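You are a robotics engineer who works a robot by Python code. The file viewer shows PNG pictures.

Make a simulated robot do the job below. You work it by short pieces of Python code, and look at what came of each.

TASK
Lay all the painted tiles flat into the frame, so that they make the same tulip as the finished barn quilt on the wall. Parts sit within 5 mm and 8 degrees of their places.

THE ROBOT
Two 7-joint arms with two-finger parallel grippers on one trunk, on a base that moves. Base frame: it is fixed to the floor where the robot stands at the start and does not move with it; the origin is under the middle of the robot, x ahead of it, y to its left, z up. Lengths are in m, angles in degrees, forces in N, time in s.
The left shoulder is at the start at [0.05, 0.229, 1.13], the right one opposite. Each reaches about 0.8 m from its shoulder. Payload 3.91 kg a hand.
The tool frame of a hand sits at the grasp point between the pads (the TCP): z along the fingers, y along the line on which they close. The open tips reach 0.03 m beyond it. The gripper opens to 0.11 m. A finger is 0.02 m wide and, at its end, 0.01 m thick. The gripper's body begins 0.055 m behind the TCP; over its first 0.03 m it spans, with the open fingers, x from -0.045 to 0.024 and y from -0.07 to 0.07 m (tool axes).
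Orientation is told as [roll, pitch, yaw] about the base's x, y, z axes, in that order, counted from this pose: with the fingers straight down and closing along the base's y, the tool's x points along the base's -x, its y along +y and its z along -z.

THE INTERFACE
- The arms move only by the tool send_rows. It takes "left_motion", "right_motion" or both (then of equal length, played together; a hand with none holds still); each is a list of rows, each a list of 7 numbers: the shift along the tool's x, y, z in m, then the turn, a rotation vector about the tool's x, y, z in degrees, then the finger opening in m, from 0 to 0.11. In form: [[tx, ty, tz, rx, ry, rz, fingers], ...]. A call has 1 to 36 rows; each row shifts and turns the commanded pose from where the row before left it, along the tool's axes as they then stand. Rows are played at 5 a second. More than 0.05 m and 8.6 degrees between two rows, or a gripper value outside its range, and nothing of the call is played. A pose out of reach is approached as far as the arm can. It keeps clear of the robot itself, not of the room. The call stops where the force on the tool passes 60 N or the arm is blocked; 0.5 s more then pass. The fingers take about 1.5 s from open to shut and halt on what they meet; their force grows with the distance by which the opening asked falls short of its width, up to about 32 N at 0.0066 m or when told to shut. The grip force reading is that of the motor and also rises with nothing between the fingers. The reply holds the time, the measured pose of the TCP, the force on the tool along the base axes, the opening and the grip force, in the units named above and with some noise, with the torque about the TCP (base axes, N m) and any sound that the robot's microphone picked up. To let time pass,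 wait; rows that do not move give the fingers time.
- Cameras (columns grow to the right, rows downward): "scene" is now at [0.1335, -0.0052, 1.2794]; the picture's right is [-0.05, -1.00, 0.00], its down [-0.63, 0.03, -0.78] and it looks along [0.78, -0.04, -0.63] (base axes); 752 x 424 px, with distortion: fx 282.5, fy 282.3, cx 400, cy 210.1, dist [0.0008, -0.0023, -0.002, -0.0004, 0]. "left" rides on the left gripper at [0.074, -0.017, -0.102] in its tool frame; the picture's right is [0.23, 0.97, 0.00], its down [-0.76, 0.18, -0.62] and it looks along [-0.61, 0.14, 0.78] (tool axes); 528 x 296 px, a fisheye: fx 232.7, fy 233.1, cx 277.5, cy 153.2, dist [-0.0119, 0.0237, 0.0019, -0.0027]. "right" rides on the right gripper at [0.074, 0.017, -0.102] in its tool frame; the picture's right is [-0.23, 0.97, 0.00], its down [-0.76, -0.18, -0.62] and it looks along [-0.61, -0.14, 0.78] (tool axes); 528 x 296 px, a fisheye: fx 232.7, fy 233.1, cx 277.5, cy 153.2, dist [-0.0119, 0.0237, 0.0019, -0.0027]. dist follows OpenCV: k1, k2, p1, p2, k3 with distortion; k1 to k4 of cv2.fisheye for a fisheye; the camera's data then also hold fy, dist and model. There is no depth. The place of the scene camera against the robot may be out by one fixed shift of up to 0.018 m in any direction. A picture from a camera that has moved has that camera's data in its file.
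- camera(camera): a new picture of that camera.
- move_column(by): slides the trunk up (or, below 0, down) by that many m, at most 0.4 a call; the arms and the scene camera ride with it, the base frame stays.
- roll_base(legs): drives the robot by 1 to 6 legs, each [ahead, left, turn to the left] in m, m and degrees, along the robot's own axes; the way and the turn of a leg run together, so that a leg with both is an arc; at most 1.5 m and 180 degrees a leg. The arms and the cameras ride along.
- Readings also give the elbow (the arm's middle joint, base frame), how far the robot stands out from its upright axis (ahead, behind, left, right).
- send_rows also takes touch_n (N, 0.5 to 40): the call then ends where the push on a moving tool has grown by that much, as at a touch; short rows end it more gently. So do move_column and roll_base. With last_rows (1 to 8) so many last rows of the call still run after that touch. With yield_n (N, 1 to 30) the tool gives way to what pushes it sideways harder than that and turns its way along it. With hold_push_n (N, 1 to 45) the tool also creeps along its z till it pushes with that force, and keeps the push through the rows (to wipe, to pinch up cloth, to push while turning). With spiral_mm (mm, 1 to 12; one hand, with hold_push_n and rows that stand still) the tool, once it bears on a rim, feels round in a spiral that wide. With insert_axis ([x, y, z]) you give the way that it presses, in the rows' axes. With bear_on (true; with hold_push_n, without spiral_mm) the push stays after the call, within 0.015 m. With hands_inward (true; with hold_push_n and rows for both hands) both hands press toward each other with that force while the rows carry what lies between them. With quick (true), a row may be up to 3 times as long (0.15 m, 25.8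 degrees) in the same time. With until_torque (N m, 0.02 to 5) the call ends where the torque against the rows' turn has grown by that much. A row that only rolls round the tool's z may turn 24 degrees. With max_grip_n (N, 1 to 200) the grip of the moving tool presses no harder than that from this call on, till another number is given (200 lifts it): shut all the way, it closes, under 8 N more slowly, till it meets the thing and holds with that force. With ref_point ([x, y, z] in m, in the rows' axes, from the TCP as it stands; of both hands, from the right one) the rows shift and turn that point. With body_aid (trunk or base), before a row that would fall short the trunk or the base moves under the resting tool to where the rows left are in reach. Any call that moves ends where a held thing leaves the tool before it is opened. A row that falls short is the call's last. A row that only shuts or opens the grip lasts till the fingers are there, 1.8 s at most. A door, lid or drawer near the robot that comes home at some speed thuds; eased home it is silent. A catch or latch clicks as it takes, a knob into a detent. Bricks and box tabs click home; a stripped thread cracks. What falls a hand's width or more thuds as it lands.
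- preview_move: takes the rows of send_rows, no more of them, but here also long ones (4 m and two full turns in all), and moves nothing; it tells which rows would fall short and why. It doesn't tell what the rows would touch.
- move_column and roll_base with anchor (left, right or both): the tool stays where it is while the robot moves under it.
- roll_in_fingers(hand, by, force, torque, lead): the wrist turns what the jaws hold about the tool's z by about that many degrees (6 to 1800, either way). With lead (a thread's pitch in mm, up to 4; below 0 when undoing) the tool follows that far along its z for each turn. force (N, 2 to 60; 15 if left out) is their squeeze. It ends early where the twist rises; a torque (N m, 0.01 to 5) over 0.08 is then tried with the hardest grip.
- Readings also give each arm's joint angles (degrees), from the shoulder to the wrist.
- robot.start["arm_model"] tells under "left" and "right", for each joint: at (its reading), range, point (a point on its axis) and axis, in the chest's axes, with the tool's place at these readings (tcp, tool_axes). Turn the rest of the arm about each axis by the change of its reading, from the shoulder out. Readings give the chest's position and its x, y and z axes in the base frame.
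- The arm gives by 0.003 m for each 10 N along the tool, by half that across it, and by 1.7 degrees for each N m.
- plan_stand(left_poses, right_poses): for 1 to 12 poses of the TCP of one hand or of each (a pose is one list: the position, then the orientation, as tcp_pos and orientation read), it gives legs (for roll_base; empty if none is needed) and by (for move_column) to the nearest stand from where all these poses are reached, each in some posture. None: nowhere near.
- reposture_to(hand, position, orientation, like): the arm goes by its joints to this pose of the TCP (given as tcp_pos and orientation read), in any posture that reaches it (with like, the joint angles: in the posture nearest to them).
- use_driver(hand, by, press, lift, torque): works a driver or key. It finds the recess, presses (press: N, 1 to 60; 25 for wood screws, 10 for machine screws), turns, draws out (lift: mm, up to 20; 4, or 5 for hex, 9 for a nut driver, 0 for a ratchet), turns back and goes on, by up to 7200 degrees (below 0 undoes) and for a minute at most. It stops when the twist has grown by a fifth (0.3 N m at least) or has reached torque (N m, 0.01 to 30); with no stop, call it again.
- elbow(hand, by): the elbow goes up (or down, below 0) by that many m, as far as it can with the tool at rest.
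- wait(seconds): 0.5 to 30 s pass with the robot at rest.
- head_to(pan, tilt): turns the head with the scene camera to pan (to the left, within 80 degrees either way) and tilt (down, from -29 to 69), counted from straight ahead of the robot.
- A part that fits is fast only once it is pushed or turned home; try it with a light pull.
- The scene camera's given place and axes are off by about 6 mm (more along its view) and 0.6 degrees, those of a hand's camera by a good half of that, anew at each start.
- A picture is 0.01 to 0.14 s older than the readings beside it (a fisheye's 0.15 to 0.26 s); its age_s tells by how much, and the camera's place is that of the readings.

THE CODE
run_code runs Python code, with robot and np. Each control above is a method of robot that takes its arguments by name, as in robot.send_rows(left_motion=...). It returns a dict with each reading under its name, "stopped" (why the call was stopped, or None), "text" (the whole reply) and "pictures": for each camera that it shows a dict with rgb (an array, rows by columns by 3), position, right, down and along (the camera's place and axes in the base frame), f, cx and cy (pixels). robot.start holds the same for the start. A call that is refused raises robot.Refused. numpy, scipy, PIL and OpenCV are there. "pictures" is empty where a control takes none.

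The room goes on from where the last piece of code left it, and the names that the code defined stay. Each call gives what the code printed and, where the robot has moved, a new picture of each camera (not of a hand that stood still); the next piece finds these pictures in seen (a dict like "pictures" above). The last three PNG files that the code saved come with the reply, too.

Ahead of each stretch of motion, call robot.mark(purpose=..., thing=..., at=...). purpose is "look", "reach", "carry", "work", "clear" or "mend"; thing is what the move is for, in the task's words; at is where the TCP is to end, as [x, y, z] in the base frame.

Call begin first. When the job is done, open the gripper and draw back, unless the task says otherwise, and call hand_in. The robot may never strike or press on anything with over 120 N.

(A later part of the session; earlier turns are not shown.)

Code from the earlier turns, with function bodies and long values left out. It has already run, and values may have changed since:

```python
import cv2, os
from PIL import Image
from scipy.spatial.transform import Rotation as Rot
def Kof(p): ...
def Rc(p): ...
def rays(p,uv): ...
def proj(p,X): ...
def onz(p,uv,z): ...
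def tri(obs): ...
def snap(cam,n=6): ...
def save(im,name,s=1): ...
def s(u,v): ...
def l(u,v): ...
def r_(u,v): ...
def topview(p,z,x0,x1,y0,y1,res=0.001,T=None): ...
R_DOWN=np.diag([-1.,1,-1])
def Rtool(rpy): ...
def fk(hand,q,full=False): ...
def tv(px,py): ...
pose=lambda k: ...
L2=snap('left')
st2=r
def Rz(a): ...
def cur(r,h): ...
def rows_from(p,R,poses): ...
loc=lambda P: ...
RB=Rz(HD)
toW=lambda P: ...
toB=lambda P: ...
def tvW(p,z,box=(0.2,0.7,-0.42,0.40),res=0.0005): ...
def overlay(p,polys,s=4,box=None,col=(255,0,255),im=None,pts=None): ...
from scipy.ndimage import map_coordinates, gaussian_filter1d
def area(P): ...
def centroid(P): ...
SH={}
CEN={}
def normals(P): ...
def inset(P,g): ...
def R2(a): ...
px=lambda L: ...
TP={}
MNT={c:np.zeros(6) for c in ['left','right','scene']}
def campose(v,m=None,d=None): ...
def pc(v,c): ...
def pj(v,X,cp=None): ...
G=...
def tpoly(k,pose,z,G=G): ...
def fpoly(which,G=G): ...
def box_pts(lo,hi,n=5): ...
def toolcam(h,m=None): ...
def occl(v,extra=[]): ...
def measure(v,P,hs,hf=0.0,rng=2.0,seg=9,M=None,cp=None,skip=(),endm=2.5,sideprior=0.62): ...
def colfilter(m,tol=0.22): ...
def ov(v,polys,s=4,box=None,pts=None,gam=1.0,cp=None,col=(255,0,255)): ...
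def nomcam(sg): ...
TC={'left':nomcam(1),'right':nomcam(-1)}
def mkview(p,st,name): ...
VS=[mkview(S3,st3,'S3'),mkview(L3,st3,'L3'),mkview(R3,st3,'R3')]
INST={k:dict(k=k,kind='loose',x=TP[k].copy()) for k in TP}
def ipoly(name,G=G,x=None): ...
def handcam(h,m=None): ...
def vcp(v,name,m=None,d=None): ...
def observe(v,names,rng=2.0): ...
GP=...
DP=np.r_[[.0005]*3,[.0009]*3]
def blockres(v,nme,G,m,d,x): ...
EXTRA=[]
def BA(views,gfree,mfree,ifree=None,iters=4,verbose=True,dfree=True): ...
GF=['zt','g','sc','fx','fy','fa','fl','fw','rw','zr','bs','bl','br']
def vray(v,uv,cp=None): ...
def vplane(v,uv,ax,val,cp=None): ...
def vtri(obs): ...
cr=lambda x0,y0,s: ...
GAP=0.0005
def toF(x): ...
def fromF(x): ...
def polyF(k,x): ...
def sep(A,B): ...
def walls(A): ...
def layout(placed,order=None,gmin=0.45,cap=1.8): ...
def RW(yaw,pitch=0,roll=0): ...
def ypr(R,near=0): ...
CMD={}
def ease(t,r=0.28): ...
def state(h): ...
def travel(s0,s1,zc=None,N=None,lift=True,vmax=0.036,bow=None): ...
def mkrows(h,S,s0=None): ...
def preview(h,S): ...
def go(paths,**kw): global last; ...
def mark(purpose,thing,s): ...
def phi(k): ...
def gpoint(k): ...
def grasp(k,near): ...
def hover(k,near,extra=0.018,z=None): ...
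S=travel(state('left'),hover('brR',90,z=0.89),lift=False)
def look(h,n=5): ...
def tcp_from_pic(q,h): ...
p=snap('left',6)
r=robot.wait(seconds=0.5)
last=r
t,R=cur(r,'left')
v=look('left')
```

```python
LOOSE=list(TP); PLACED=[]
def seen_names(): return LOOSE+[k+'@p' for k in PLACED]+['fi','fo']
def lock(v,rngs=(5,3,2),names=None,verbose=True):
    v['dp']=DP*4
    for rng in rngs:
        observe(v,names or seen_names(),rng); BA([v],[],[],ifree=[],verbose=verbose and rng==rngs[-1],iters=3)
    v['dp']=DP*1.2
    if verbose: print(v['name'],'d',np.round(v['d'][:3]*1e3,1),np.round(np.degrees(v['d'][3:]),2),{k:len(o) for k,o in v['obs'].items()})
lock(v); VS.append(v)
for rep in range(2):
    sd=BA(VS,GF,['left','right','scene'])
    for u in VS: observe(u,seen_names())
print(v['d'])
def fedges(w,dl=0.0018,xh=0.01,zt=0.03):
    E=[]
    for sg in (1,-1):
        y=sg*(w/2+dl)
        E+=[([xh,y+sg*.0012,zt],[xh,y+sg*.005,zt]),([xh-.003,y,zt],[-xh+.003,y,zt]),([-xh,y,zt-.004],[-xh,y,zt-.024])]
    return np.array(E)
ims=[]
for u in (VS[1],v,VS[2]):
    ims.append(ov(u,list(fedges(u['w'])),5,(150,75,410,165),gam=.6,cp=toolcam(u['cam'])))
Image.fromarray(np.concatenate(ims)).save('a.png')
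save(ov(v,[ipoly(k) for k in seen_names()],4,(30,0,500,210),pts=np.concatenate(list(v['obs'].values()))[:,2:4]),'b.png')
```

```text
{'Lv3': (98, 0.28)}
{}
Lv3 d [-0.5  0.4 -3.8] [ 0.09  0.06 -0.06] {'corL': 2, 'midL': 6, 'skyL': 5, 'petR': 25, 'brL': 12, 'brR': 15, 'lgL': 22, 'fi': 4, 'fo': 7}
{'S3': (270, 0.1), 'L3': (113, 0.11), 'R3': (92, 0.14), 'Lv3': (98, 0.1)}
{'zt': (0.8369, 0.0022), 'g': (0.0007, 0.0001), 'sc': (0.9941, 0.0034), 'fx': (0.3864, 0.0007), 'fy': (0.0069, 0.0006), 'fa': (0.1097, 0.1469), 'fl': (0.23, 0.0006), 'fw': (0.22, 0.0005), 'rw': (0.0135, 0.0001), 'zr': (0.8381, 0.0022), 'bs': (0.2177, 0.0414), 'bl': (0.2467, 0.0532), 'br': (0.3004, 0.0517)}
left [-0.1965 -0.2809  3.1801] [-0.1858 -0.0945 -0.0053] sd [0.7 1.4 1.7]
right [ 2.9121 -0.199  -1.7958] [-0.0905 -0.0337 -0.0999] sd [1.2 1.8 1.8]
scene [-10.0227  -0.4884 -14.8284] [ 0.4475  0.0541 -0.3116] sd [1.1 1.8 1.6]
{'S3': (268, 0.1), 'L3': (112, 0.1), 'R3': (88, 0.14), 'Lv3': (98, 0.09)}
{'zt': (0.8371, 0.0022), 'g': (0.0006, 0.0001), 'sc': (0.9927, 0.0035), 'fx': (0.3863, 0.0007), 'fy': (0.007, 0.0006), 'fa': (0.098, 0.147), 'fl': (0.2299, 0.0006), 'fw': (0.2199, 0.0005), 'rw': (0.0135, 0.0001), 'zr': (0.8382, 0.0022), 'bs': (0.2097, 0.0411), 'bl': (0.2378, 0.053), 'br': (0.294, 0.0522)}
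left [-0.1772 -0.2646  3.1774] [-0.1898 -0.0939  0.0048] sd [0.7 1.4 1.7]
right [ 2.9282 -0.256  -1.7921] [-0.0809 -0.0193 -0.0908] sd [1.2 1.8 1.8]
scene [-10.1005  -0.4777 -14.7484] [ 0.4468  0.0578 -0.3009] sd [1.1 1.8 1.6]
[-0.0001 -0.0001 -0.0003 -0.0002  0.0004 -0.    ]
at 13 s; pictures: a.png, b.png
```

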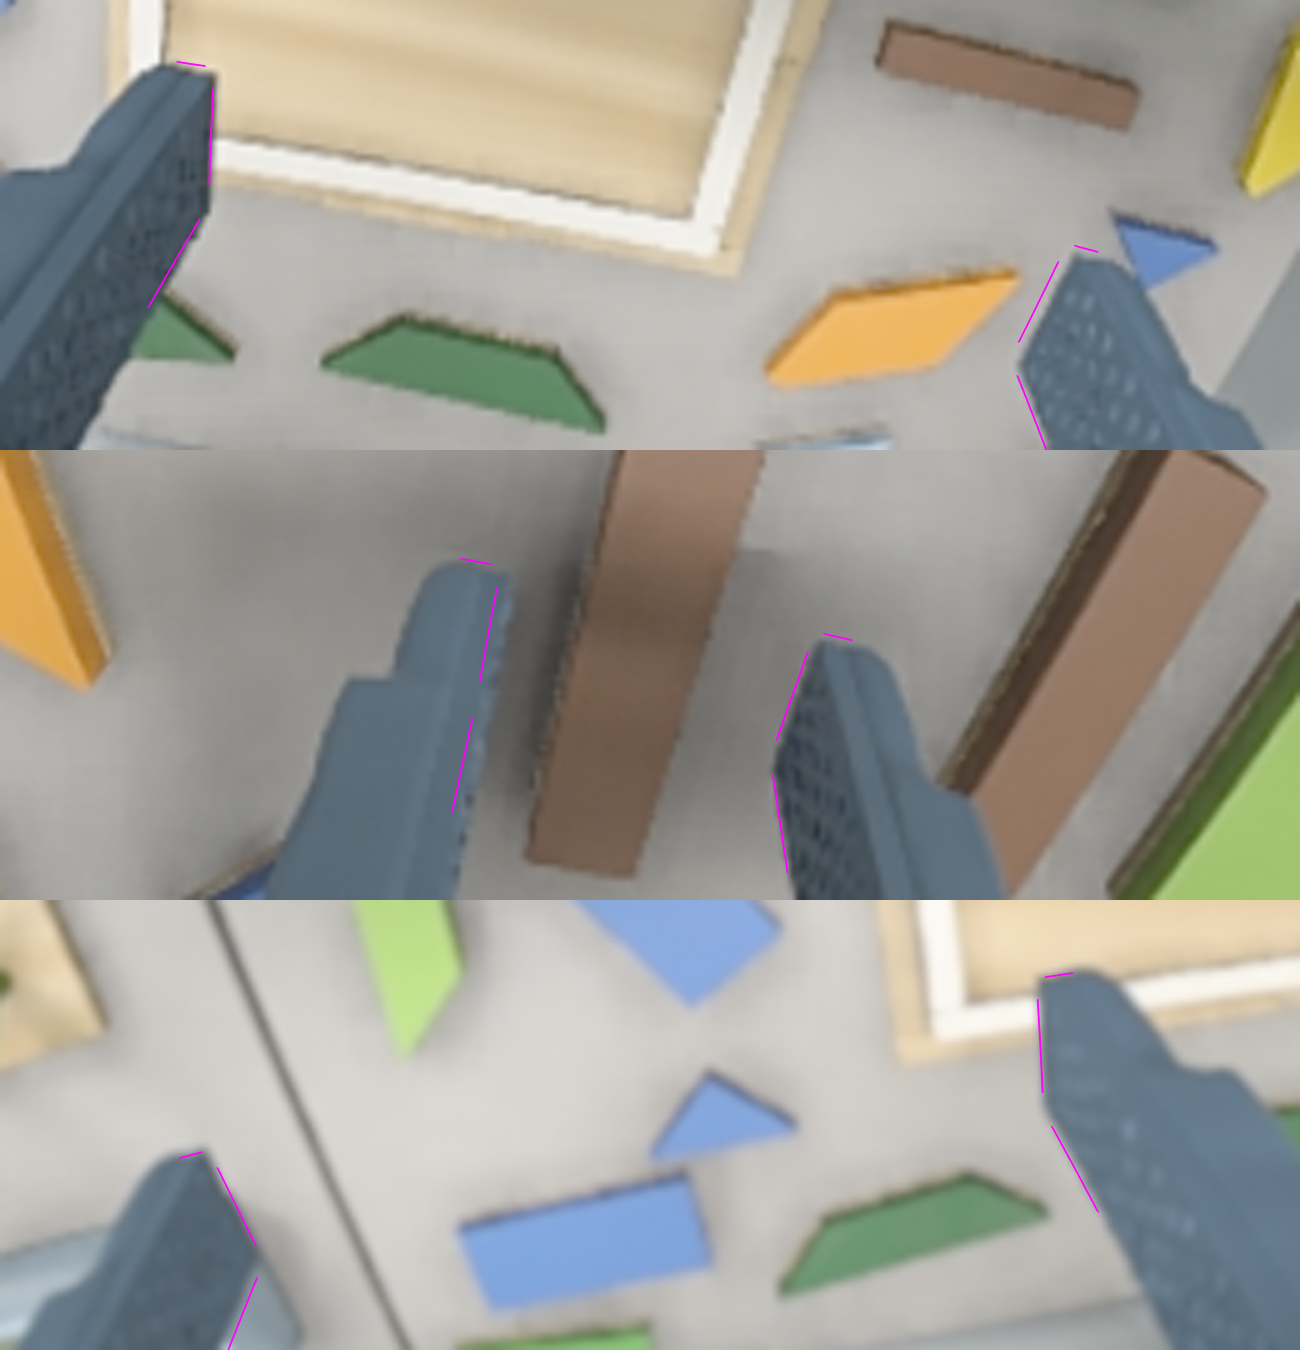

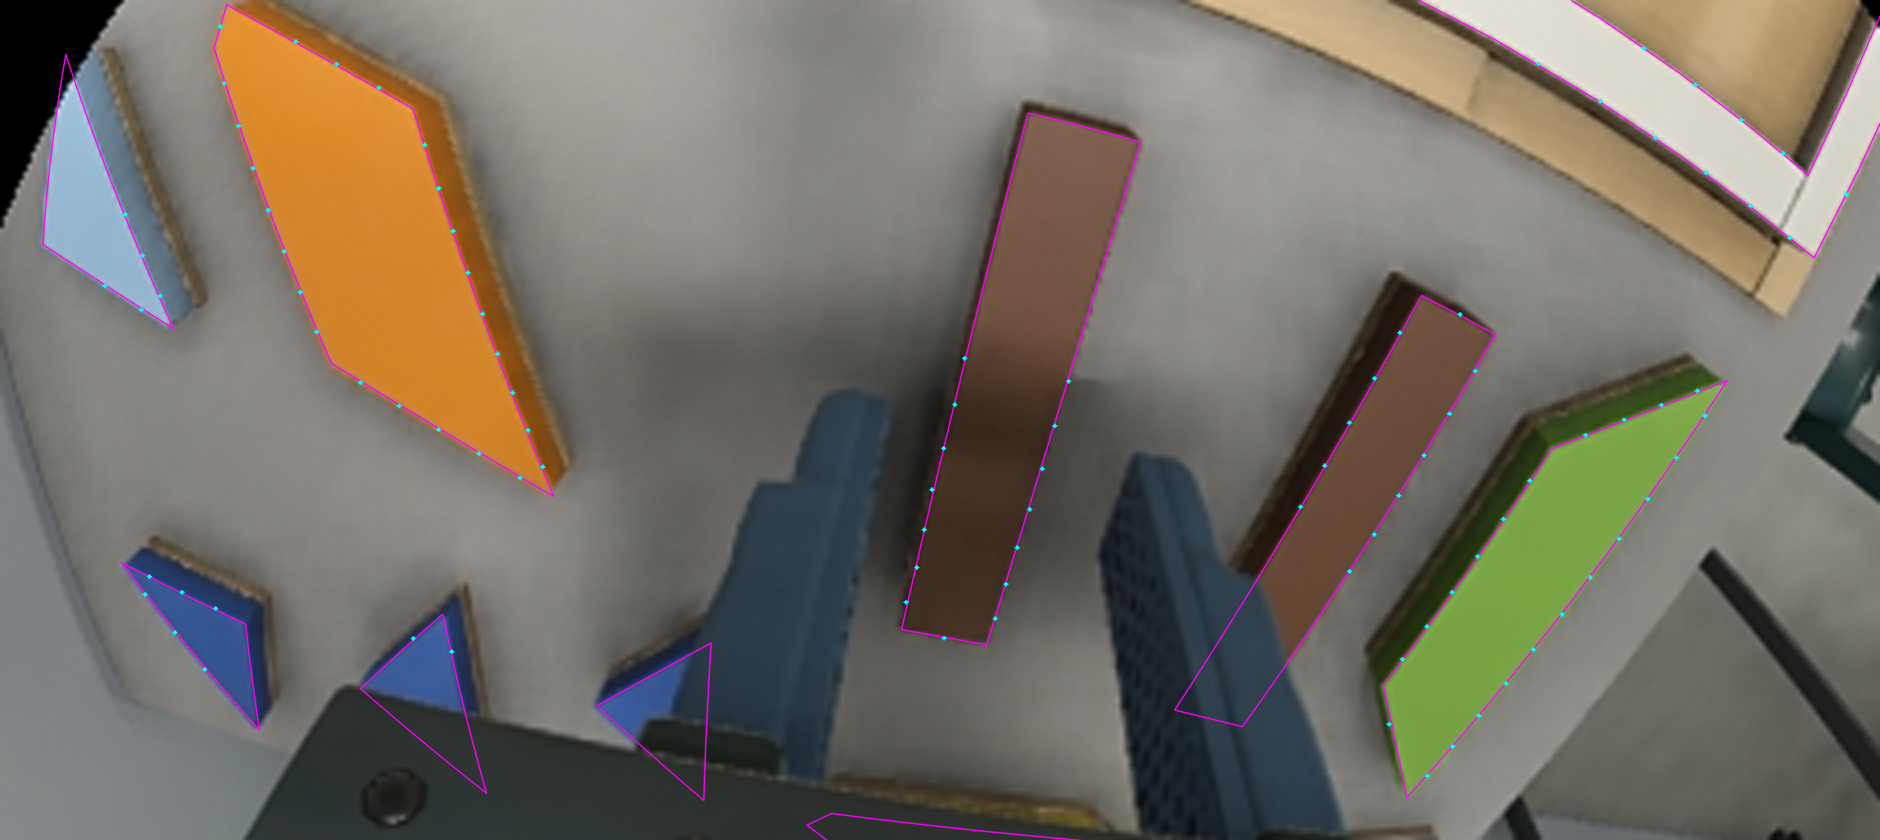

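```python
def step_edge(v,A,B,cp,rng=4.0,sign=None):
    X=np.linspace(A,B,9); U=pj(v,X,cp); tg=U[-1]-U[0]; tg/=np.linalg.norm(tg); n=np.array([tg[1],-tg[0]])
    ts=np.arange(-rng-3,rng+3.01,0.1); Q=U[:,None,:]+ts[None,:,None]*n
    pr=cv2.remap(v['rgb'],Q[...,0].astype(np.float32),Q[...,1].astype(np.float32),cv2.INTER_CUBIC).mean(0)
    g=np.linalg.norm(gaussian_filter1d(pr,5,axis=0,order=1),axis=1); g[np.abs(ts)>rng]=0; j=g.argmax()
    return U[4]+ts[j]*n,n,ts[j],g[j]*10
G.update(dl=0.0018,xh=0.01,ztip=0.03); GP.update(dl=(.0015,.0015),xh=(.01,.0004),ztip=(.03,.0004))
FOBS=[]
def add_fingers(u,which=range(6),rng=4.0):
    E=fedges(u['w'],G['dl'],G['xh'],G['ztip'])
    for i in which:
        uv,n,d,g=step_edge(u,*E[i],toolcam(u['cam']),rng); print(u['name'],i,round(d,1),round(g,1),end=' | ')
        if g>8: FOBS.append((u,i,uv,n))
    print()
def fres():
    out=[]
    for u,i,uv,n in FOBS:
        E=fedges(u['w'],G['dl'],G['xh'],G['ztip'])[i]; out.append((pj(u,E.mean(0),toolcam(u['cam']))[0]-uv)@n/0.3)
    return np.array(out)
add_fingers(VS[1]); add_fingers(v,[0,3,4,5]); add_fingers(VS[2])
for u,st in[(mkview(L2,st2,'L2'),st2),(mkview(R2,st2,'R2'),st2)]: add_fingers(u)
EXTRA[:]=[([('m','left'),('m','right'),('g','dl'),('g','xh'),('g','ztip')],fres)]
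GF=['zt','g','sc','fx','fy','fa','fl','fw','rw','zr','bs','bl','br','dl','xh','ztip']
sd=BA(VS,GF,['left','right','scene']); print(np.round(fres()*.3,1)); print([np.round(u['d'][:3]*1e3,1) for u in VS])
for h in('left','right'): print(h,toolcam(h)[0])
# side profile of tiles: heights of paint and foot
def sideimg(u,k,i,zs=np.arange(0.004,-0.02,-0.0001)):
    P=ipoly(k); A,B=P[i],P[(i+1)%len(P)]; X=np.linspace(A,B,500)[None]+zs[:,None,None]*np.array([0,0,1.])
    U=pj(u,X.reshape(-1,3)).astype(np.float32).reshape(len(zs),500,2); im=cv2.remap(u['rgb'],U[...,0],U[...,1],cv2.INTER_CUBIC)
    im=255*(np.clip(im,0,255)/255)**.7
    im[::20,:14]=255; im[40,:40]=(255,0,255); im[140,:40]=(255,0,255)
    c=campose(u)[0]-(A+B)/2; print(k,i,'cam out/up',round(c[:2]@normals(P[:,:2])[i],3),round(c[2],3)); return im
def vis(u,k): 
    P=ipoly(k); return int(np.argmax([(campose(u)[0][:2]-P[i,:2])@n*np.linalg.norm(P[i]-P[(i+1)%len(P)]) for i,n in enumerate(normals(P[:,:2]))]))
ims=[sideimg(v,k,vis(v,k)) for k in['petR','skyL','lgL','midL']]+[sideimg(v,'fi',i) for i in (vis(v,'fi'),)]+[sideimg(VS[0],'rectR',vis(VS[0],'rectR'))]
save(np.concatenate([np.concatenate(ims[:3],1),np.concatenate(ims[3:],1)]),'a.png')
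```

```text
L3 0 -1.5 56.3 | L3 1 1.9 80.4 | L3 2 0.7 62.3 | L3 3 0.9 104.7 | L3 4 0.6 129.5 | L3 5 1.1 84.6 | 
Lv3 0 -1.2 30.9 | Lv3 3 0.5 14.8 | Lv3 4 3.4 15.3 | Lv3 5 3.5 9.4 | 
R3 0 0.5 76.9 | R3 1 0.1 74.8 | R3 2 0.5 57.8 | R3 3 -0.7 70.3 | R3 4 -0.0 59.1 | R3 5 -1.3 47.8 | 
Traceback (most recent call last):
  File "code26", line 22, in <module>
    for u,st in[(mkview(L2,st2,'L2'),st2),(mkview(R2,st2,'R2'),st2)]: add_fingers(u)
                                           ~~~~~~^^^^^^^^^^^^^
  File "code16", line 8, in mkview
    v=_mk(p,st,name)
  File "code15", line 5, in mkview
    v={k:p[k] for k in ['f','fy','cx','cy','dist','model','rgb','cam']}
         ~^^^
TypeError: 'function' object is not subscriptable
at 13 s; pictures: none, as the robot has not moved
```

```python
FOBS.clear(); add_fingers(VS[1]); add_fingers(v,[0,3,4,5],2.0); add_fingers(VS[2])
EXTRA[:]=[([('m','left'),('m','right'),('g','dl'),('g','xh'),('g','ztip')],fres)]
GF=['zt','g','sc','fx','fy','fa','fl','fw','rw','zr','bs','bl','br','dl','xh','ztip']
sd=BA(VS,GF,['left','right','scene']); print(np.round(fres()*.3,1)); print([np.round(u['d'][:3]*1e3,1) for u in VS])
for h in('left','right'): print(h,toolcam(h)[0])
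def sideimg(u,k,i,zs=np.arange(0.004,-0.02,-0.0001)):
    P=ipoly(k); A,B=P[i],P[(i+1)%len(P)]; X=np.linspace(A,B,500)[None]+zs[:,None,None]*np.array([0,0,1.])
    U=pj(u,X.reshape(-1,3)).astype(np.float32).reshape(len(zs),500,2); im=cv2.remap(u['rgb'],U[...,0],U[...,1],cv2.INTER_CUBIC)
    im=255*(np.clip(im,0,255)/255)**.7
    im[::20,:14]=255; im[40,:40]=(255,0,255); im[140,:40]=(255,0,255)
    c=campose(u)[0]-(A+B)/2; print(k,i,'cam out/up',round(c[:2]@normals(P[:,:2])[i],3),round(c[2],3)); return im
def vis(u,k): 
    P=ipoly(k); return int(np.argmax([(campose(u)[0][:2]-P[i,:2])@n*np.linalg.norm(P[i]-P[(i+1)%len(P)]) for i,n in enumerate(normals(P[:,:2]))]))
ims=[sideimg(v,k,vis(v,k)) for k in['petR','skyL','lgL','midL']]+[sideimg(VS[0],'fi',vis(VS[0],'fi'))]+[sideimg(VS[0],'rectR',vis(VS[0],'rectR'))]
save(np.concatenate([np.concatenate(ims[:3],1),np.concatenate(ims[3:],1)]),'a.png')
```

```text
L3 0 -1.5 56.3 | L3 1 1.9 80.4 | L3 2 0.7 62.3 | L3 3 0.9 104.7 | L3 4 0.6 129.5 | L3 5 1.1 84.6 | 
Lv3 0 -1.2 30.9 | Lv3 3 0.5 14.8 | Lv3 4 2.0 4.7 | Lv3 5 0.9 6.6 | 
R3 0 0.5 76.9 | R3 1 0.1 74.8 | R3 2 0.5 57.8 | R3 3 -0.7 70.3 | R3 4 -0.0 59.1 | R3 5 -1.3 47.8 | 
{'S3': (268, 0.09), 'L3': (113, 0.11), 'R3': (88, 0.14), 'Lv3': (98, 0.09)}
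{'zt': (0.8352, 0.0012), 'g': (0.0006, 0.0001), 'sc': (0.9943, 0.0031), 'fx': (0.3872, 0.0005), 'fy': (0.0067, 0.0004), 'fa': (0.2446, 0.0917), 'fl': (0.2302, 0.0005), 'fw': (0.2202, 0.0004), 'rw': (0.0135, 0.0001), 'zr': (0.8364, 0.0011), 'bs': (0.2122, 0.041), 'bl': (0.2454, 0.0528), 'br': (0.3004, 0.0519), 'dl': (0.0016, 0.0004), 'xh': (0.0098, 0.0001), 'ztip': (0.0299, 0.0004)}
left [-1.1062 -1.2688  4.4176] [-0.2187 -0.0071 -0.125 ] sd [0.2 0.4 1. ]
right [ 3.0415  0.0613 -0.4366] [-0.0973  0.0223 -0.2169] sd [0.3 0.4 1. ]
scene [ -9.24     0.4189 -13.6404] [ 0.4765 -0.0507 -0.3953] sd [0.9 1.  1. ]
[ 0.3 -0.2  0.1 -0.   0.1 -0.1  0.   0.5  0.   0.1 -0.  -0.2 -0.2  0.2]
[array([-0.,  0.,  0.]), array([0.2, 0.3, 0.3]), array([ 0. , -0.1, -0.1]), array([-0.4, -0.3, -0.3])]
left [ 0.0724 -0.0179 -0.0976]
right [ 0.0739  0.0202 -0.1022]
petR 4 cam out/up 0.101 0.152
skyL 0 cam out/up 0.185 0.152
lgL 2 cam out/up 0.136 0.152
midL 1 cam out/up 0.206 0.152
fi 1 cam out/up 0.379 0.451
rectR 3 cam out/up 0.43 0.452
at 13 s; pictures: a.png
```

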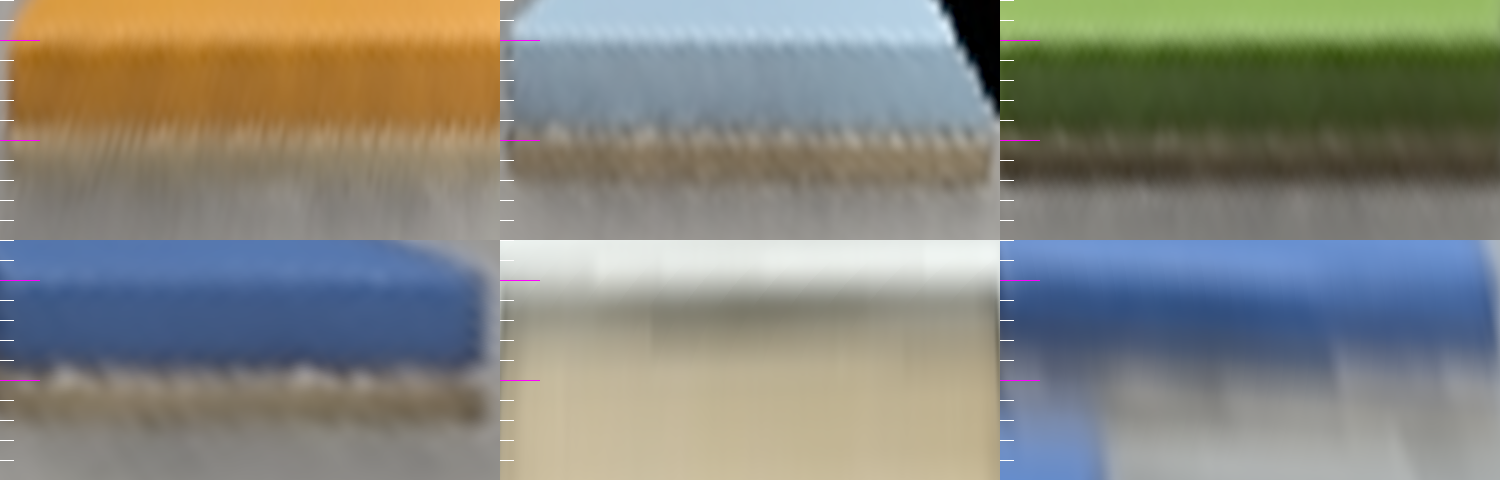

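```python
G.update(hp=0.009,hf=0.007,fi=0.0017)
def vtool(v):
    p,R=campose(v); t,Rtc=toolcam(v['cam']); Rt=R@Rtc.T; return p-Rt@t,Rt
def verr(v):
    t,R=vtool(v); c=v['cmd']; return np.r_[t-c[:3],ypr(R,c[3])-c[3:6]]
DEPTH=0.0045; GRIP=12
_travel=travel
def travel(s0,s1,wat=2,**kw):
    S=_travel(s0,s1,**kw); w1=s1[6] if abs(s1[6]-s0[6])>0.0035 else s0[6]
    for i,s in enumerate(S): s[6]=s0[6] if i<wat else w1
    return S+[S[-1].copy()]
def descend(s0,s1,n):
    t=np.arange(1,n+1)/n; S=s0+(s1-s0)*ease(np.minimum(1,t*1.7),.4)[:,None]; S[:,2]=s0[2]+(s1[2]-s0[2])*ease(t,.45); return list(S)
NAME={'br':'brown ground tile','cor':'blue corner triangle tile','dg':'dark green leaf tile','lg':'light green leaf tile','sky':'light blue triangle tile','mid':'blue triangle tile','top':'small blue triangle tile','rect':'blue rectangle tile'}
def nm_(k): return {'stem':'green stem tile','red':'red square tile','petL':'yellow petal tile','petR':'orange petal tile'}.get(k) or NAME[k[:-1]]
def grip(h,k,v,depth=None,off=(0,0),dz=0):
    s0=state(h); e=verr(v); p,y,w=grasp(k,s0[3]); s1=s0.copy()
    s1[:2]=p+off-e[:2]; s1[2]=G['zt']+0.03-(depth or DEPTH)-e[2]+dz; s1[3]=y-e[3]
    print('pose error',np.round(e[:3]*1e3,1),np.round(e[3:],2),'step',np.round((s1-s0)[:3]*1e3,1),round(s1[3]-s0[3],2),'width',round(w,4))
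    assert np.abs(s1-s0)[:2].max()<0.012
    S=descend(s0,s1,5); c=s1.copy(); c[6]=0; mark('reach',nm_(k),s1)
    return go({h:S+[c,c]},max_grip_n=GRIP)
for u in VS: observe(u,seen_names())
sd=BA(VS,GF,['left','right','scene'])
r=grip('left','brR',v)
vg=look('left'); print(vg['w'])
save(ov(vg,[ipoly(k) for k in seen_names()],4,(30,0,500,210)),'a.png')
```

```text
{'S3': (268, 0.07), 'L3': (112, 0.11), 'R3': (88, 0.15), 'Lv3': (98, 0.08)}
{'zt': (0.8354, 0.0012), 'g': (0.0005, 0.0001), 'sc': (0.9946, 0.0031), 'fx': (0.3873, 0.0005), 'fy': (0.0067, 0.0004), 'fa': (0.2531, 0.0914), 'fl': (0.2303, 0.0004), 'fw': (0.2203, 0.0004), 'rw': (0.0135, 0.0001), 'zr': (0.8365, 0.0011), 'bs': (0.0956, 0.0393), 'bl': (0.1206, 0.051), 'br': (0.1759, 0.0527), 'dl': (0.0016, 0.0004), 'xh': (0.0098, 0.0001), 'ztip': (0.03, 0.0004)}
left [-1.1076 -1.3115  4.3053] [-0.2422 -0.0078 -0.1355] sd [0.2 0.4 1. ]
right [ 3.0513  0.0091 -0.5302] [-0.1219  0.0197 -0.221 ] sd [0.3 0.4 1. ]
scene [ -9.1216   0.1354 -13.7657] [ 0.467  -0.0595 -0.4018] sd [0.9 1.  1. ]
pose error [ 1.9 -1.5 -0.1] [ 0.07 -0.07  0.14] step [ -1.6   0.9 -28.9] -0.12 width 0.019
left n 7 cmd [ 0.4066  0.2265  0.8611 92.4209  0.      0.      0.    ] 
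   err mm [ 1.2 -0.8  0.1] deg [ 0.18 -0.2   0.2 ] F [ 1.   0.3 -0.5] w 0.0187 grip 9.4 
   q [90.0, 54.2, -105.4, 113.8, -96.2, 76.0, -27.0] elbow [0.25 0.47 1.13] chest z 1.1327
stopped: None ["left joints allow a turn about the tool's z of: [140.0, -200.0]"]
0.0187
at 16 s; pictures: scene, left, a.png
```

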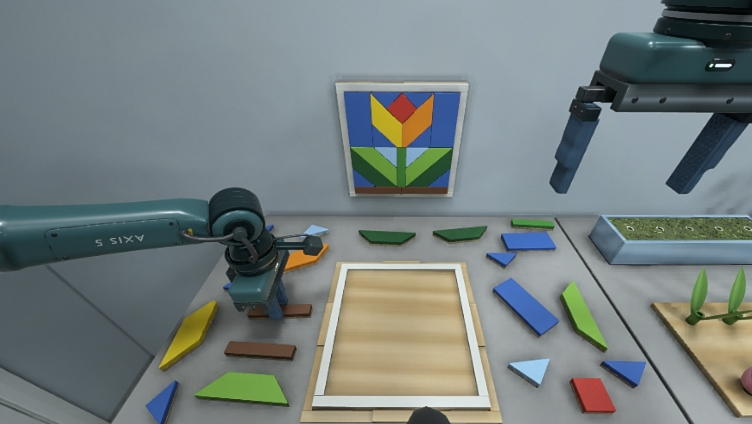

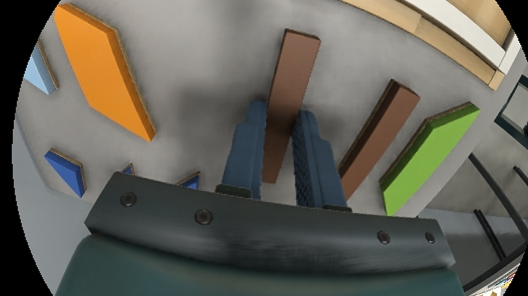

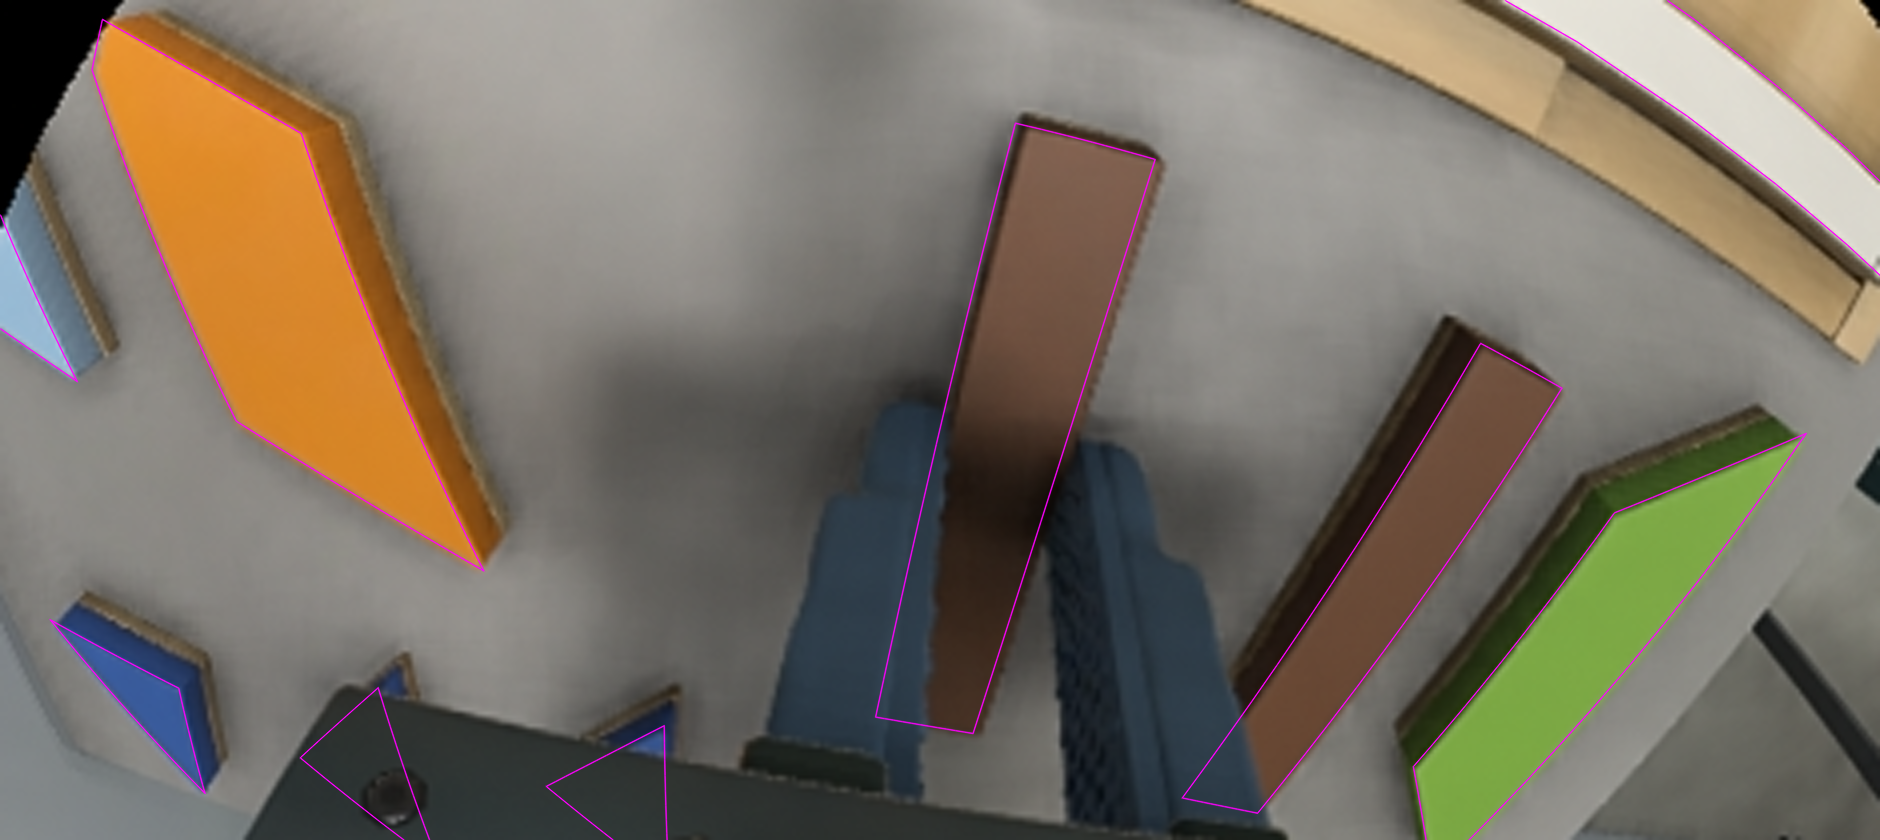

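```python
def colfilter(m,tol=0.13):
    if len(m)<2: return m
    c=np.abs(m[:,10:13])+4; b=np.linalg.norm(c,axis=1); u=c/b[:,None]; md=np.median(u,0); mb=np.median(b)
    return m[(np.linalg.norm(u-md,axis=1)<tol)&(b>mb/2.3)&(b<mb*1.7)&(m[:,6]<0.8)&(m[:,9]<16)]
def W2H(v,X):
    t,R=vtool(v); return (np.array(X)-t)@R@R_DOWN
def held_from(v,k,x,z):
    t,R=vtool(v); Rh=R_DOWN@R.T@Rz(x[2]); c=W2H(v,[x[0],x[1],z]); n=Rh[:,2]
    rv=np.array([-n[1],n[0],0]); rv*=np.arccos(n[2])/(np.linalg.norm(rv)+1e-12); Rr=Rot.from_rotvec(rv).as_matrix().T@Rh
    return np.array([c[0],c[1],np.degrees(np.arctan2(Rr[1,0],Rr[0,0])),c[2],*np.degrees(rv[:2])])
def Rheld(x): return Rot.from_rotvec(np.radians([x[4],x[5],0])).as_matrix()@Rz(x[2])
def gripcentre(k):
    x=INST[k+'@h']['x']; return Rheld(x)@np.r_[gpoint(k)[0],0]+[x[0],x[1],x[3]]
def fit_grasp(v,k):
    if k in LOOSE: LOOSE.remove(k)
    lock(v,(4,2)); n=k+'@g'; INST[n]=dict(k=k,kind='loose',x=INST[k]['x'].copy())
    for rng in (4,2): observe(v,[n],rng); BA([v],[],[],ifree=[n],verbose=False,dfree=False)
    x=held_from(v,k,INST[n]['x'],G['zt']); INST[k+'@h']=dict(k=k,kind='held',x=x.copy(),prior=(x.copy(),np.array([.001,.001,1,.0003,.3,.3])),vg=v)
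    r=blockres(v,n,G,MNT[v['cam']],v['d'],INST[n]['x'])*v['obs'][n][:,6]
    print('shift by grip',np.round((INST[n]['x']-INST[k]['x'])*[1e3,1e3,1],2),'edges',np.bincount(v['obs'][n][:,0].astype(int)),'rms',r.std().round(2))
    print('grip centre mm',np.round(gripcentre(k)*1e3,2),'angle',round((x[2]+phi(k))%180-90,2),'tilt',np.round(x[4:],2),'pose err',np.round(verr(v)*[1e3,1e3,1e3,1,1,1],2))
    VS.append(v)
fit_grasp(vg,'brR')
def ycon(k,sd):
    n=k+'@g'; v=INST[k+'@h']['vg']
    def f():
        x=INST[n]['x']; c=W2H(v,[*(x[:2]+R2(x[2])@gpoint(k)[0]),G['zt']]); return np.array([c[1]/sd])
    EXTRA.append(([('m',v['cam']),('d',v['name']),('i',n),('g','zt')],f))
ycon('brR',0.0003)
for u in VS[:-1]: observe(u,list(TP)+['fi','fo'])
sd=BA(VS,GF,['left','right','scene'])
def refresh(k):
    I=INST[k+'@h']; x=held_from(I['vg'],k,INST[k+'@g']['x'],G['zt']); I['x']=x.copy(); I['prior']=(x.copy(),I['prior'][1])
refresh('brR'); print(gripcentre('brR')*1e3,[np.round(verr(u)*[1e3,1e3,1e3,1,1,1],2) for u in VS[3:]])
save(ov(vg,[ipoly(k) for k in seen_names()+['brR@g']],4,(30,0,500,210),pts=np.concatenate(list(vg['obs'].values()))[:,2:4]),'a.png')
```

```text
{'Lv4': (83, 0.09)}
{}
Lv4 d [ 0.8 -0.1  0.2] [-0.09 -0.    0.07] {'midL': 9, 'skyL': 1, 'petR': 25, 'brL': 16, 'lgL': 21, 'fi': 4, 'fo': 7}
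shift by grip [-0.87 -0.47  0.08] edges [4 0 7 3] rms 0.12
grip centre mm [ -1.02  -0.05 -25.75] angle -0.09 tilt [-0.18  0.02] pose err [ 1.   -0.93  0.11  0.25 -0.02  0.18]
{'S3': (271, 0.08), 'L3': (115, 0.12), 'R3': (91, 0.17), 'Lv3': (103, 0.09), 'Lv4': (97, 0.09)}
{'zt': (0.8356, 0.001), 'g': (0.0005, 0.0001), 'sc': (0.9948, 0.0027), 'fx': (0.3869, 0.0004), 'fy': (0.0068, 0.0004), 'fa': (0.255, 0.0894), 'fl': (0.2302, 0.0004), 'fw': (0.2203, 0.0003), 'rw': (0.0134, 0.0001), 'zr': (0.8367, 0.001), 'bs': (0.0714, 0.0337), 'bl': (0.0818, 0.0445), 'br': (0.1513, 0.0498), 'dl': (0.0017, 0.0003), 'xh': (0.0098, 0.0001), 'ztip': (0.03, 0.0004)}
left [-1.1531 -1.2094  4.1346] [-0.2087  0.0127 -0.1295] sd [0.2 0.3 0.9]
right [ 3.018  0.159 -0.693] [-0.0717  0.0315 -0.2245] sd [0.3 0.4 0.9]
scene [ -9.0716   0.06   -14.0316] [ 0.4446 -0.0711 -0.3948] sd [0.9 0.9 0.9]
[ -1.0898  -0.0783 -25.5834] [array([ 1.56, -1.33, -0.18,  0.05, -0.09,  0.15]), array([ 0.66, -0.83,  0.09,  0.21, -0.08,  0.18])]
at 16 s; pictures: a.png
```

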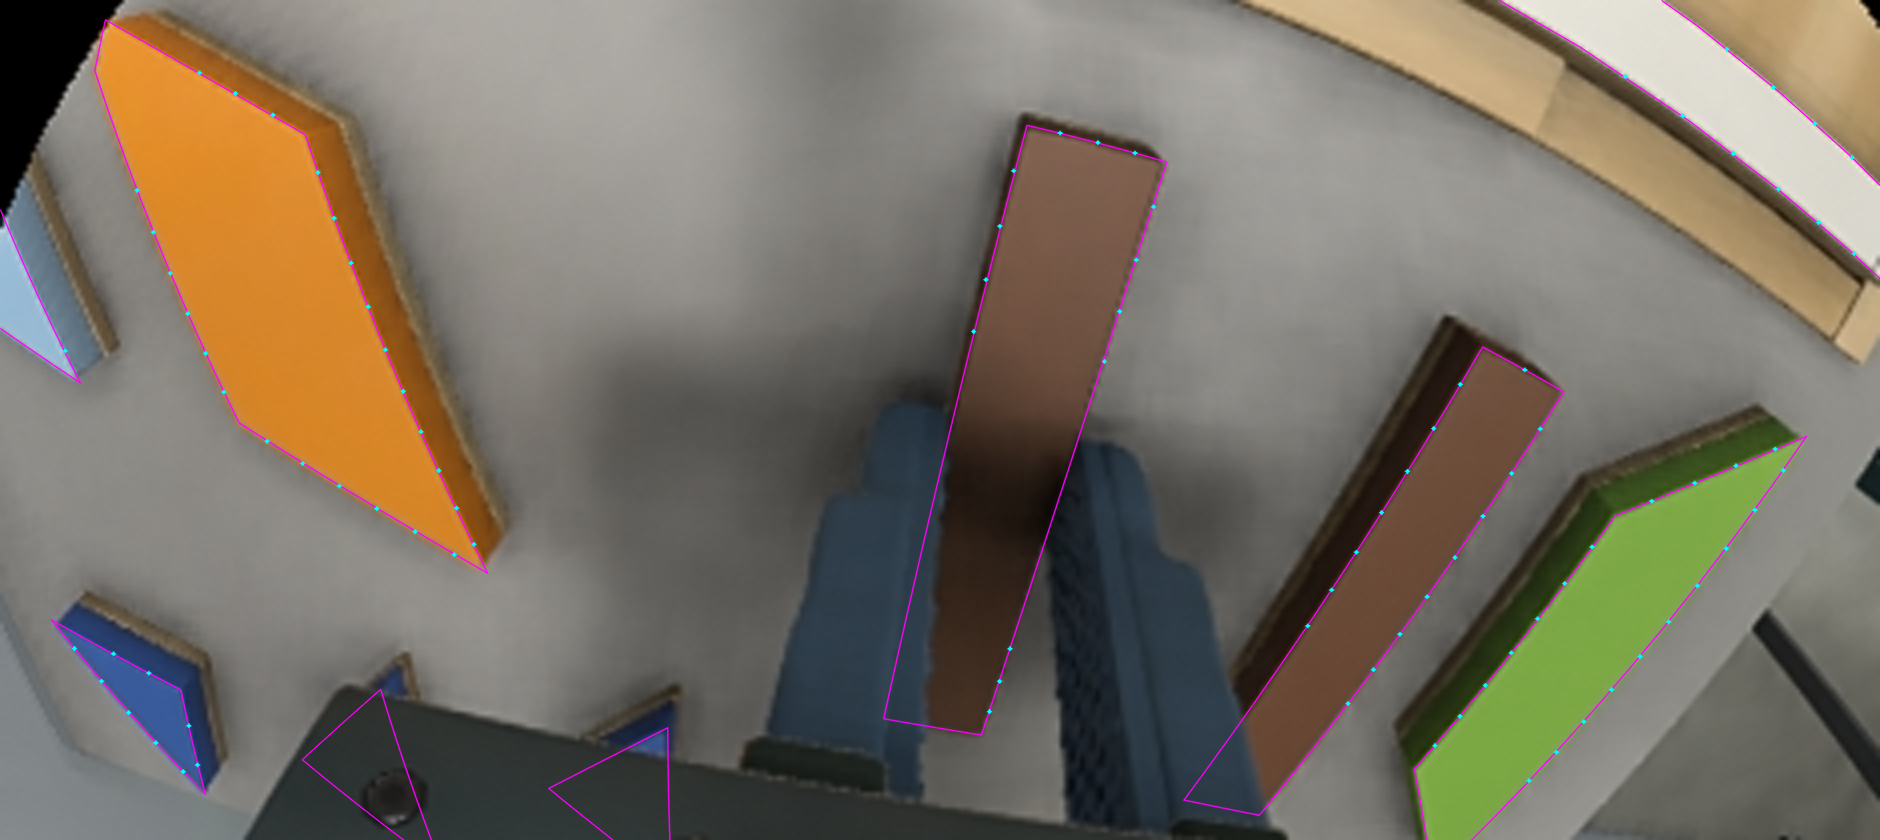

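```python
G['zq']=0.8477; GP['zq']=(0.8477,0.003)
SC=0.995
def polyF(k,x): return inset(SH[k]*SC,GAP)@R2(x[2]).T+x[:2]
CEN0=dict(CEN); CEN={k:c*SC for k,c in CEN0.items()}; FL,FW=0.2302+0.0006,0.2203+0.0006
def targets(k,cap=2.0):
    L=layout({j:toF(INST[j+'@p']['x']) for j in PLACED},cap=cap); x=L[k]
    print('target',k,np.round(x,2),'least room later',round(min([y[4] for j,y in L.items() if j!=k]+[9]),2))
    return fromF(np.r_[CEN[k]+x[2:4]/1e3,0]),fromF(np.r_[CEN[k]+x[:2]/1e3,0])
def tile_now(v,k):
    t,R=vtool(v); x=INST[k+'@h']['x']; Rh=R@R_DOWN; Rw=Rh@Rheld(x)
    return np.r_[t+Rh@[x[0],x[1],x[3]],np.degrees(np.arctan2(Rw[1,0],Rw[0,0]))],Rw
def cmd_for(v,k,x,z,near=None):
    c=v['cmd']; T,_=tile_now(v,k); t,_=vtool(v); d=x[2]-T[3]
    near=c[3] if near is None else near; per=90 if k=='red' else 180 if k[:2] in('br','re','st') else 360
    d=(c[3]+d-near+per/2)%per-per/2+near-c[3]
    s=c.copy(); s[3]+=d; s[:3]=np.r_[x[:2],z]+Rz(d)@(t-T[:3])+(c[:3]-t); return s
def carry(h,k,near,zover=0.019,zc=0.912,bow=None):
    v=INST[k+'@h']['vg']; xi,xf=targets(k); s1=cmd_for(v,k,xi,G['zq']+zover,near); s1[:2]+=verr(v)[:2]-ERR[h]
    S=travel(state(h),s1,zc=zc,bow=bow); t=preview(h,S); print(len(S),t); assert t=='every row is in reach'
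    mark('carry',nm_(k),cmd_for(v,k,xf,G['zq'],near)); return go({h:S})
ERR={'left':np.array([0.0008,-0.0008]),'right':np.zeros(2)}
def heldmask(v,k):
    P=ipoly(k+'@h'); t,R=vtool(v); Pw=P@(R@R_DOWN).T+t; return np.r_[Pw,Pw-[0,0,0.016]]
def fit_held(v,k,rngs=(4,2),extra=()):
    n=k+'@h'; M0=occl(v); v['M']=occl(v,[heldmask(v,k)]); lock(v,rngs); M1=v['M']; v['M']=M0; x0=INST[n]['x'].copy()
    for rng in (3,2): observe(v,[n],rng); BA([v],[],[],ifree=[n],verbose=False,dfree=False)
    v['M']=M1; r=blockres(v,n,G,MNT[v['cam']],v['d'],INST[n]['x'])*v['obs'][n][:,6]
    print('in hand change',np.round((INST[n]['x']-x0)*[1e3,1e3,1,1e3,1,1],2),'edges',np.bincount(v['obs'][n][:,0].astype(int)),'rms',r.std().round(2))
    v['held']=v['obs'].pop(n); T,Rw=tile_now(v,k); f=toF(np.r_[T[:2],T[3]])
    print('tile off nominal mm',np.round((f[:2]-CEN[k])*1e3,2),'deg',round((f[2]+45)%90-45,2),'over seat',round((T[2]-G['zq'])*1e3,1),'tilt',np.round(np.degrees(Rw[:2,2]),2),'pose err',np.round(verr(v)*[1e3,1e3,1e3,1,1,1],2))
    VS.append(v)
def show(v,k=None,name='a.png',s=3,box=(20,0,520,215)):
    polys=[ipoly(j) for j in seen_names()]; pts=list(v['obs'].values())
    if k: polys.append(heldmask(v,k)[:len(SH[k])]); pts.append(v['held'])
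    save(ov(v,polys,s,box,pts=np.concatenate(pts)[:,2:4],gam=.8),name)
r=carry('left','brR',90,zover=0.009,zc=0.90)
v=look('left'); fit_held(v,'brR'); show(v,'brR')
```

```text
target brR [-0.32 -1.05  0.53  0.5   2.  ] least room later 1.39
15 every row is in reach
left n 15 cmd [ 0.2824 -0.0461  0.8822 90.1284  0.      0.      0.    ] 
   err mm [ 0.4 -0.1  0. ] deg [ 0.07 -0.1  -0.  ] F [-0.  -0.1  0.2] w 0.0187 grip 10.0 
   q [90.2, 5.5, -100.5, 114.4, -94.2, 80.4, 19.5] elbow [0.36 0.24 1.13] chest z 1.1275
stopped: None ["left joints allow a turn about the tool's z of: [190.0, -150.0]"]
{'Lv5': (23, 0.31)}
{}
Lv5 d [-0.1  0.1  0.4] [-0.05  0.04  0.03] {'skyL': 5, 'fi': 8, 'fo': 9, 'petR': 1}
in hand change [-0.82 -0.09 -0.06 -0.11 -0.03 -0.05] edges [4 0 7 3] rms 0.25
tile off nominal mm [-0.04  0.06] deg -0.12 over seat 9.0 tilt [-0.24  0.04] pose err [ 0.05 -0.38  0.17  0.15  0.01 -0.03]
at 20 s; pictures: scene, left, a.png
```

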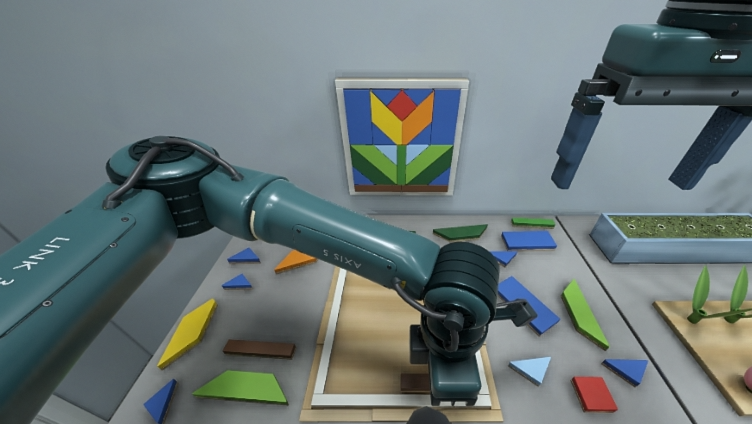

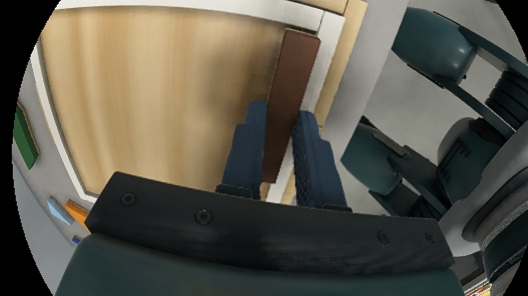

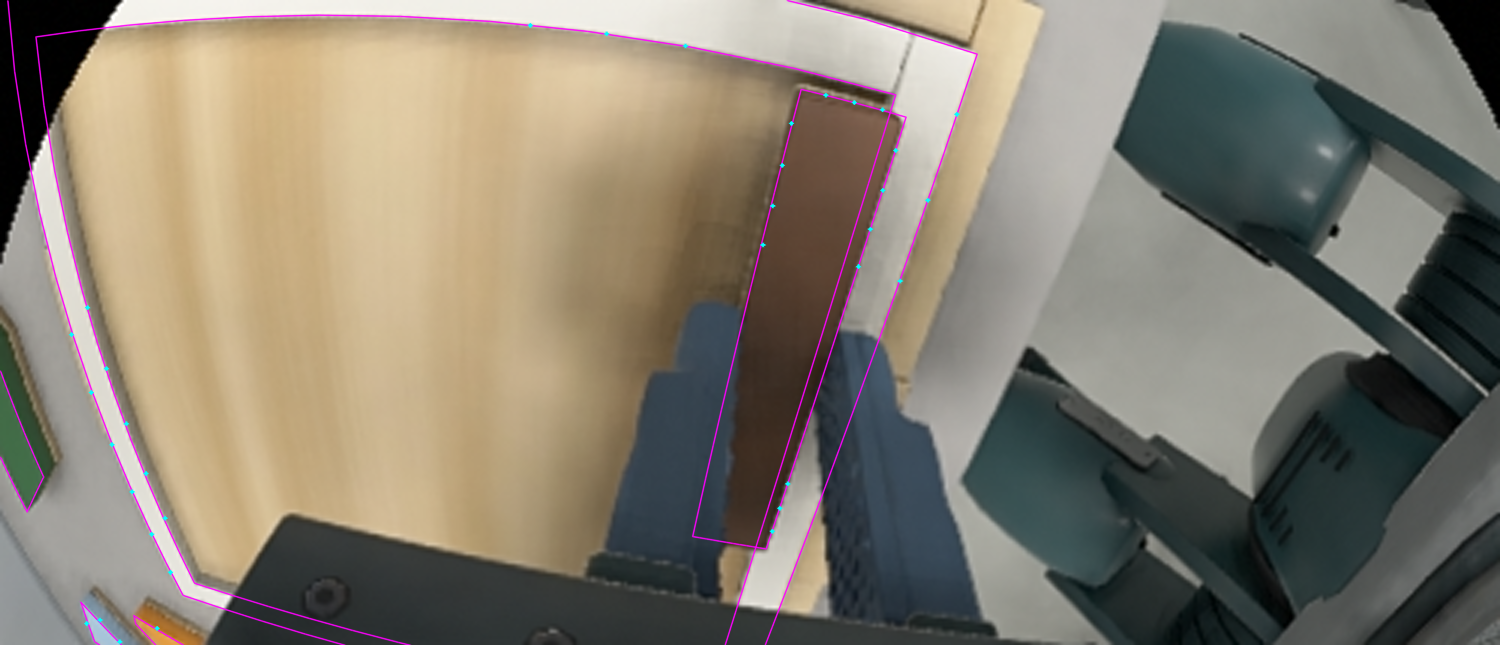

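```python
box=(250,10,350,80)
a=ov(vg,[ipoly('brR@h')],8,box,cp=handcam('left'),gam=.7); b=ov(v,[ipoly('brR@h')],8,box,cp=handcam('left'),gam=.7)
a2=ov(vg,[],8,box,gam=.7); b2=ov(v,[],8,box,gam=.7)
save(np.concatenate([np.concatenate([a,b],1),np.concatenate([a2,b2],1)]),'a.png')
for k in('fi','fo'):
    m=measure(v,fpoly(k),G['hr'],M=v['M'],seg=20); print(k); print(np.round(m[:,[0,2,3,6,7,8,9,10,11,12]],2))
```

```text
fi
[[  1.    74.53 172.23   0.22   0.45   3.13   7.53 222.56 219.55 209.24]
 [  1.    68.16 157.32   0.22   0.49   3.3    7.56 218.18 215.18 204.49]
 [  1.    61.62 140.75   0.24   0.44   3.48   9.5  215.58 212.22 200.76]
 [  1.    54.99 122.39   0.16   0.26   3.67   6.26 216.32 212.58 200.73]
 [  1.    48.69 102.07   0.15   0.2    3.86   4.83 217.76 213.72 201.81]
 [  2.   196.12   7.91   0.14   0.11   0.     3.6  239.24 236.69 227.79]
 [  2.   221.55  10.75   0.14  -0.02   0.     2.94 236.08 233.42 224.42]
 [  2.   247.89  14.79   0.13  -0.07   0.     3.07 223.25 220.18 209.71]]
fo
[[  0.   328.88  11.9    0.27   0.2    0.09  23.   232.75 230.79 222.93]
 [  1.    43.37 111.06   0.16   0.38   0.     3.79 218.   212.61 198.42]
 [  1.    49.92 130.34   0.15   0.38   0.     3.42 216.76 211.65 197.53]
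 [  1.    56.82 147.71   0.15   0.15   0.     3.38 218.16 215.1  203.94]
 [  1.    63.53 163.42   0.15   0.1    0.     4.17 220.47 218.18 208.48]
 [  1.    70.05 177.56   0.16   0.1    0.     4.7  225.26 222.94 213.43]
 [  1.    76.33 190.25   0.15   0.13   0.     3.79 228.24 225.88 216.75]
 [  3.   319.49  93.29   0.17   0.1    0.     3.37 160.6  156.09 143.97]
 [  3.   328.76  66.35   0.17   0.     0.     3.98 184.37 179.82 167.13]
 [  3.   338.44  37.66   0.15  -0.08   0.     3.25 219.89 216.37 205.35]]
at 20 s; pictures: a.png
```

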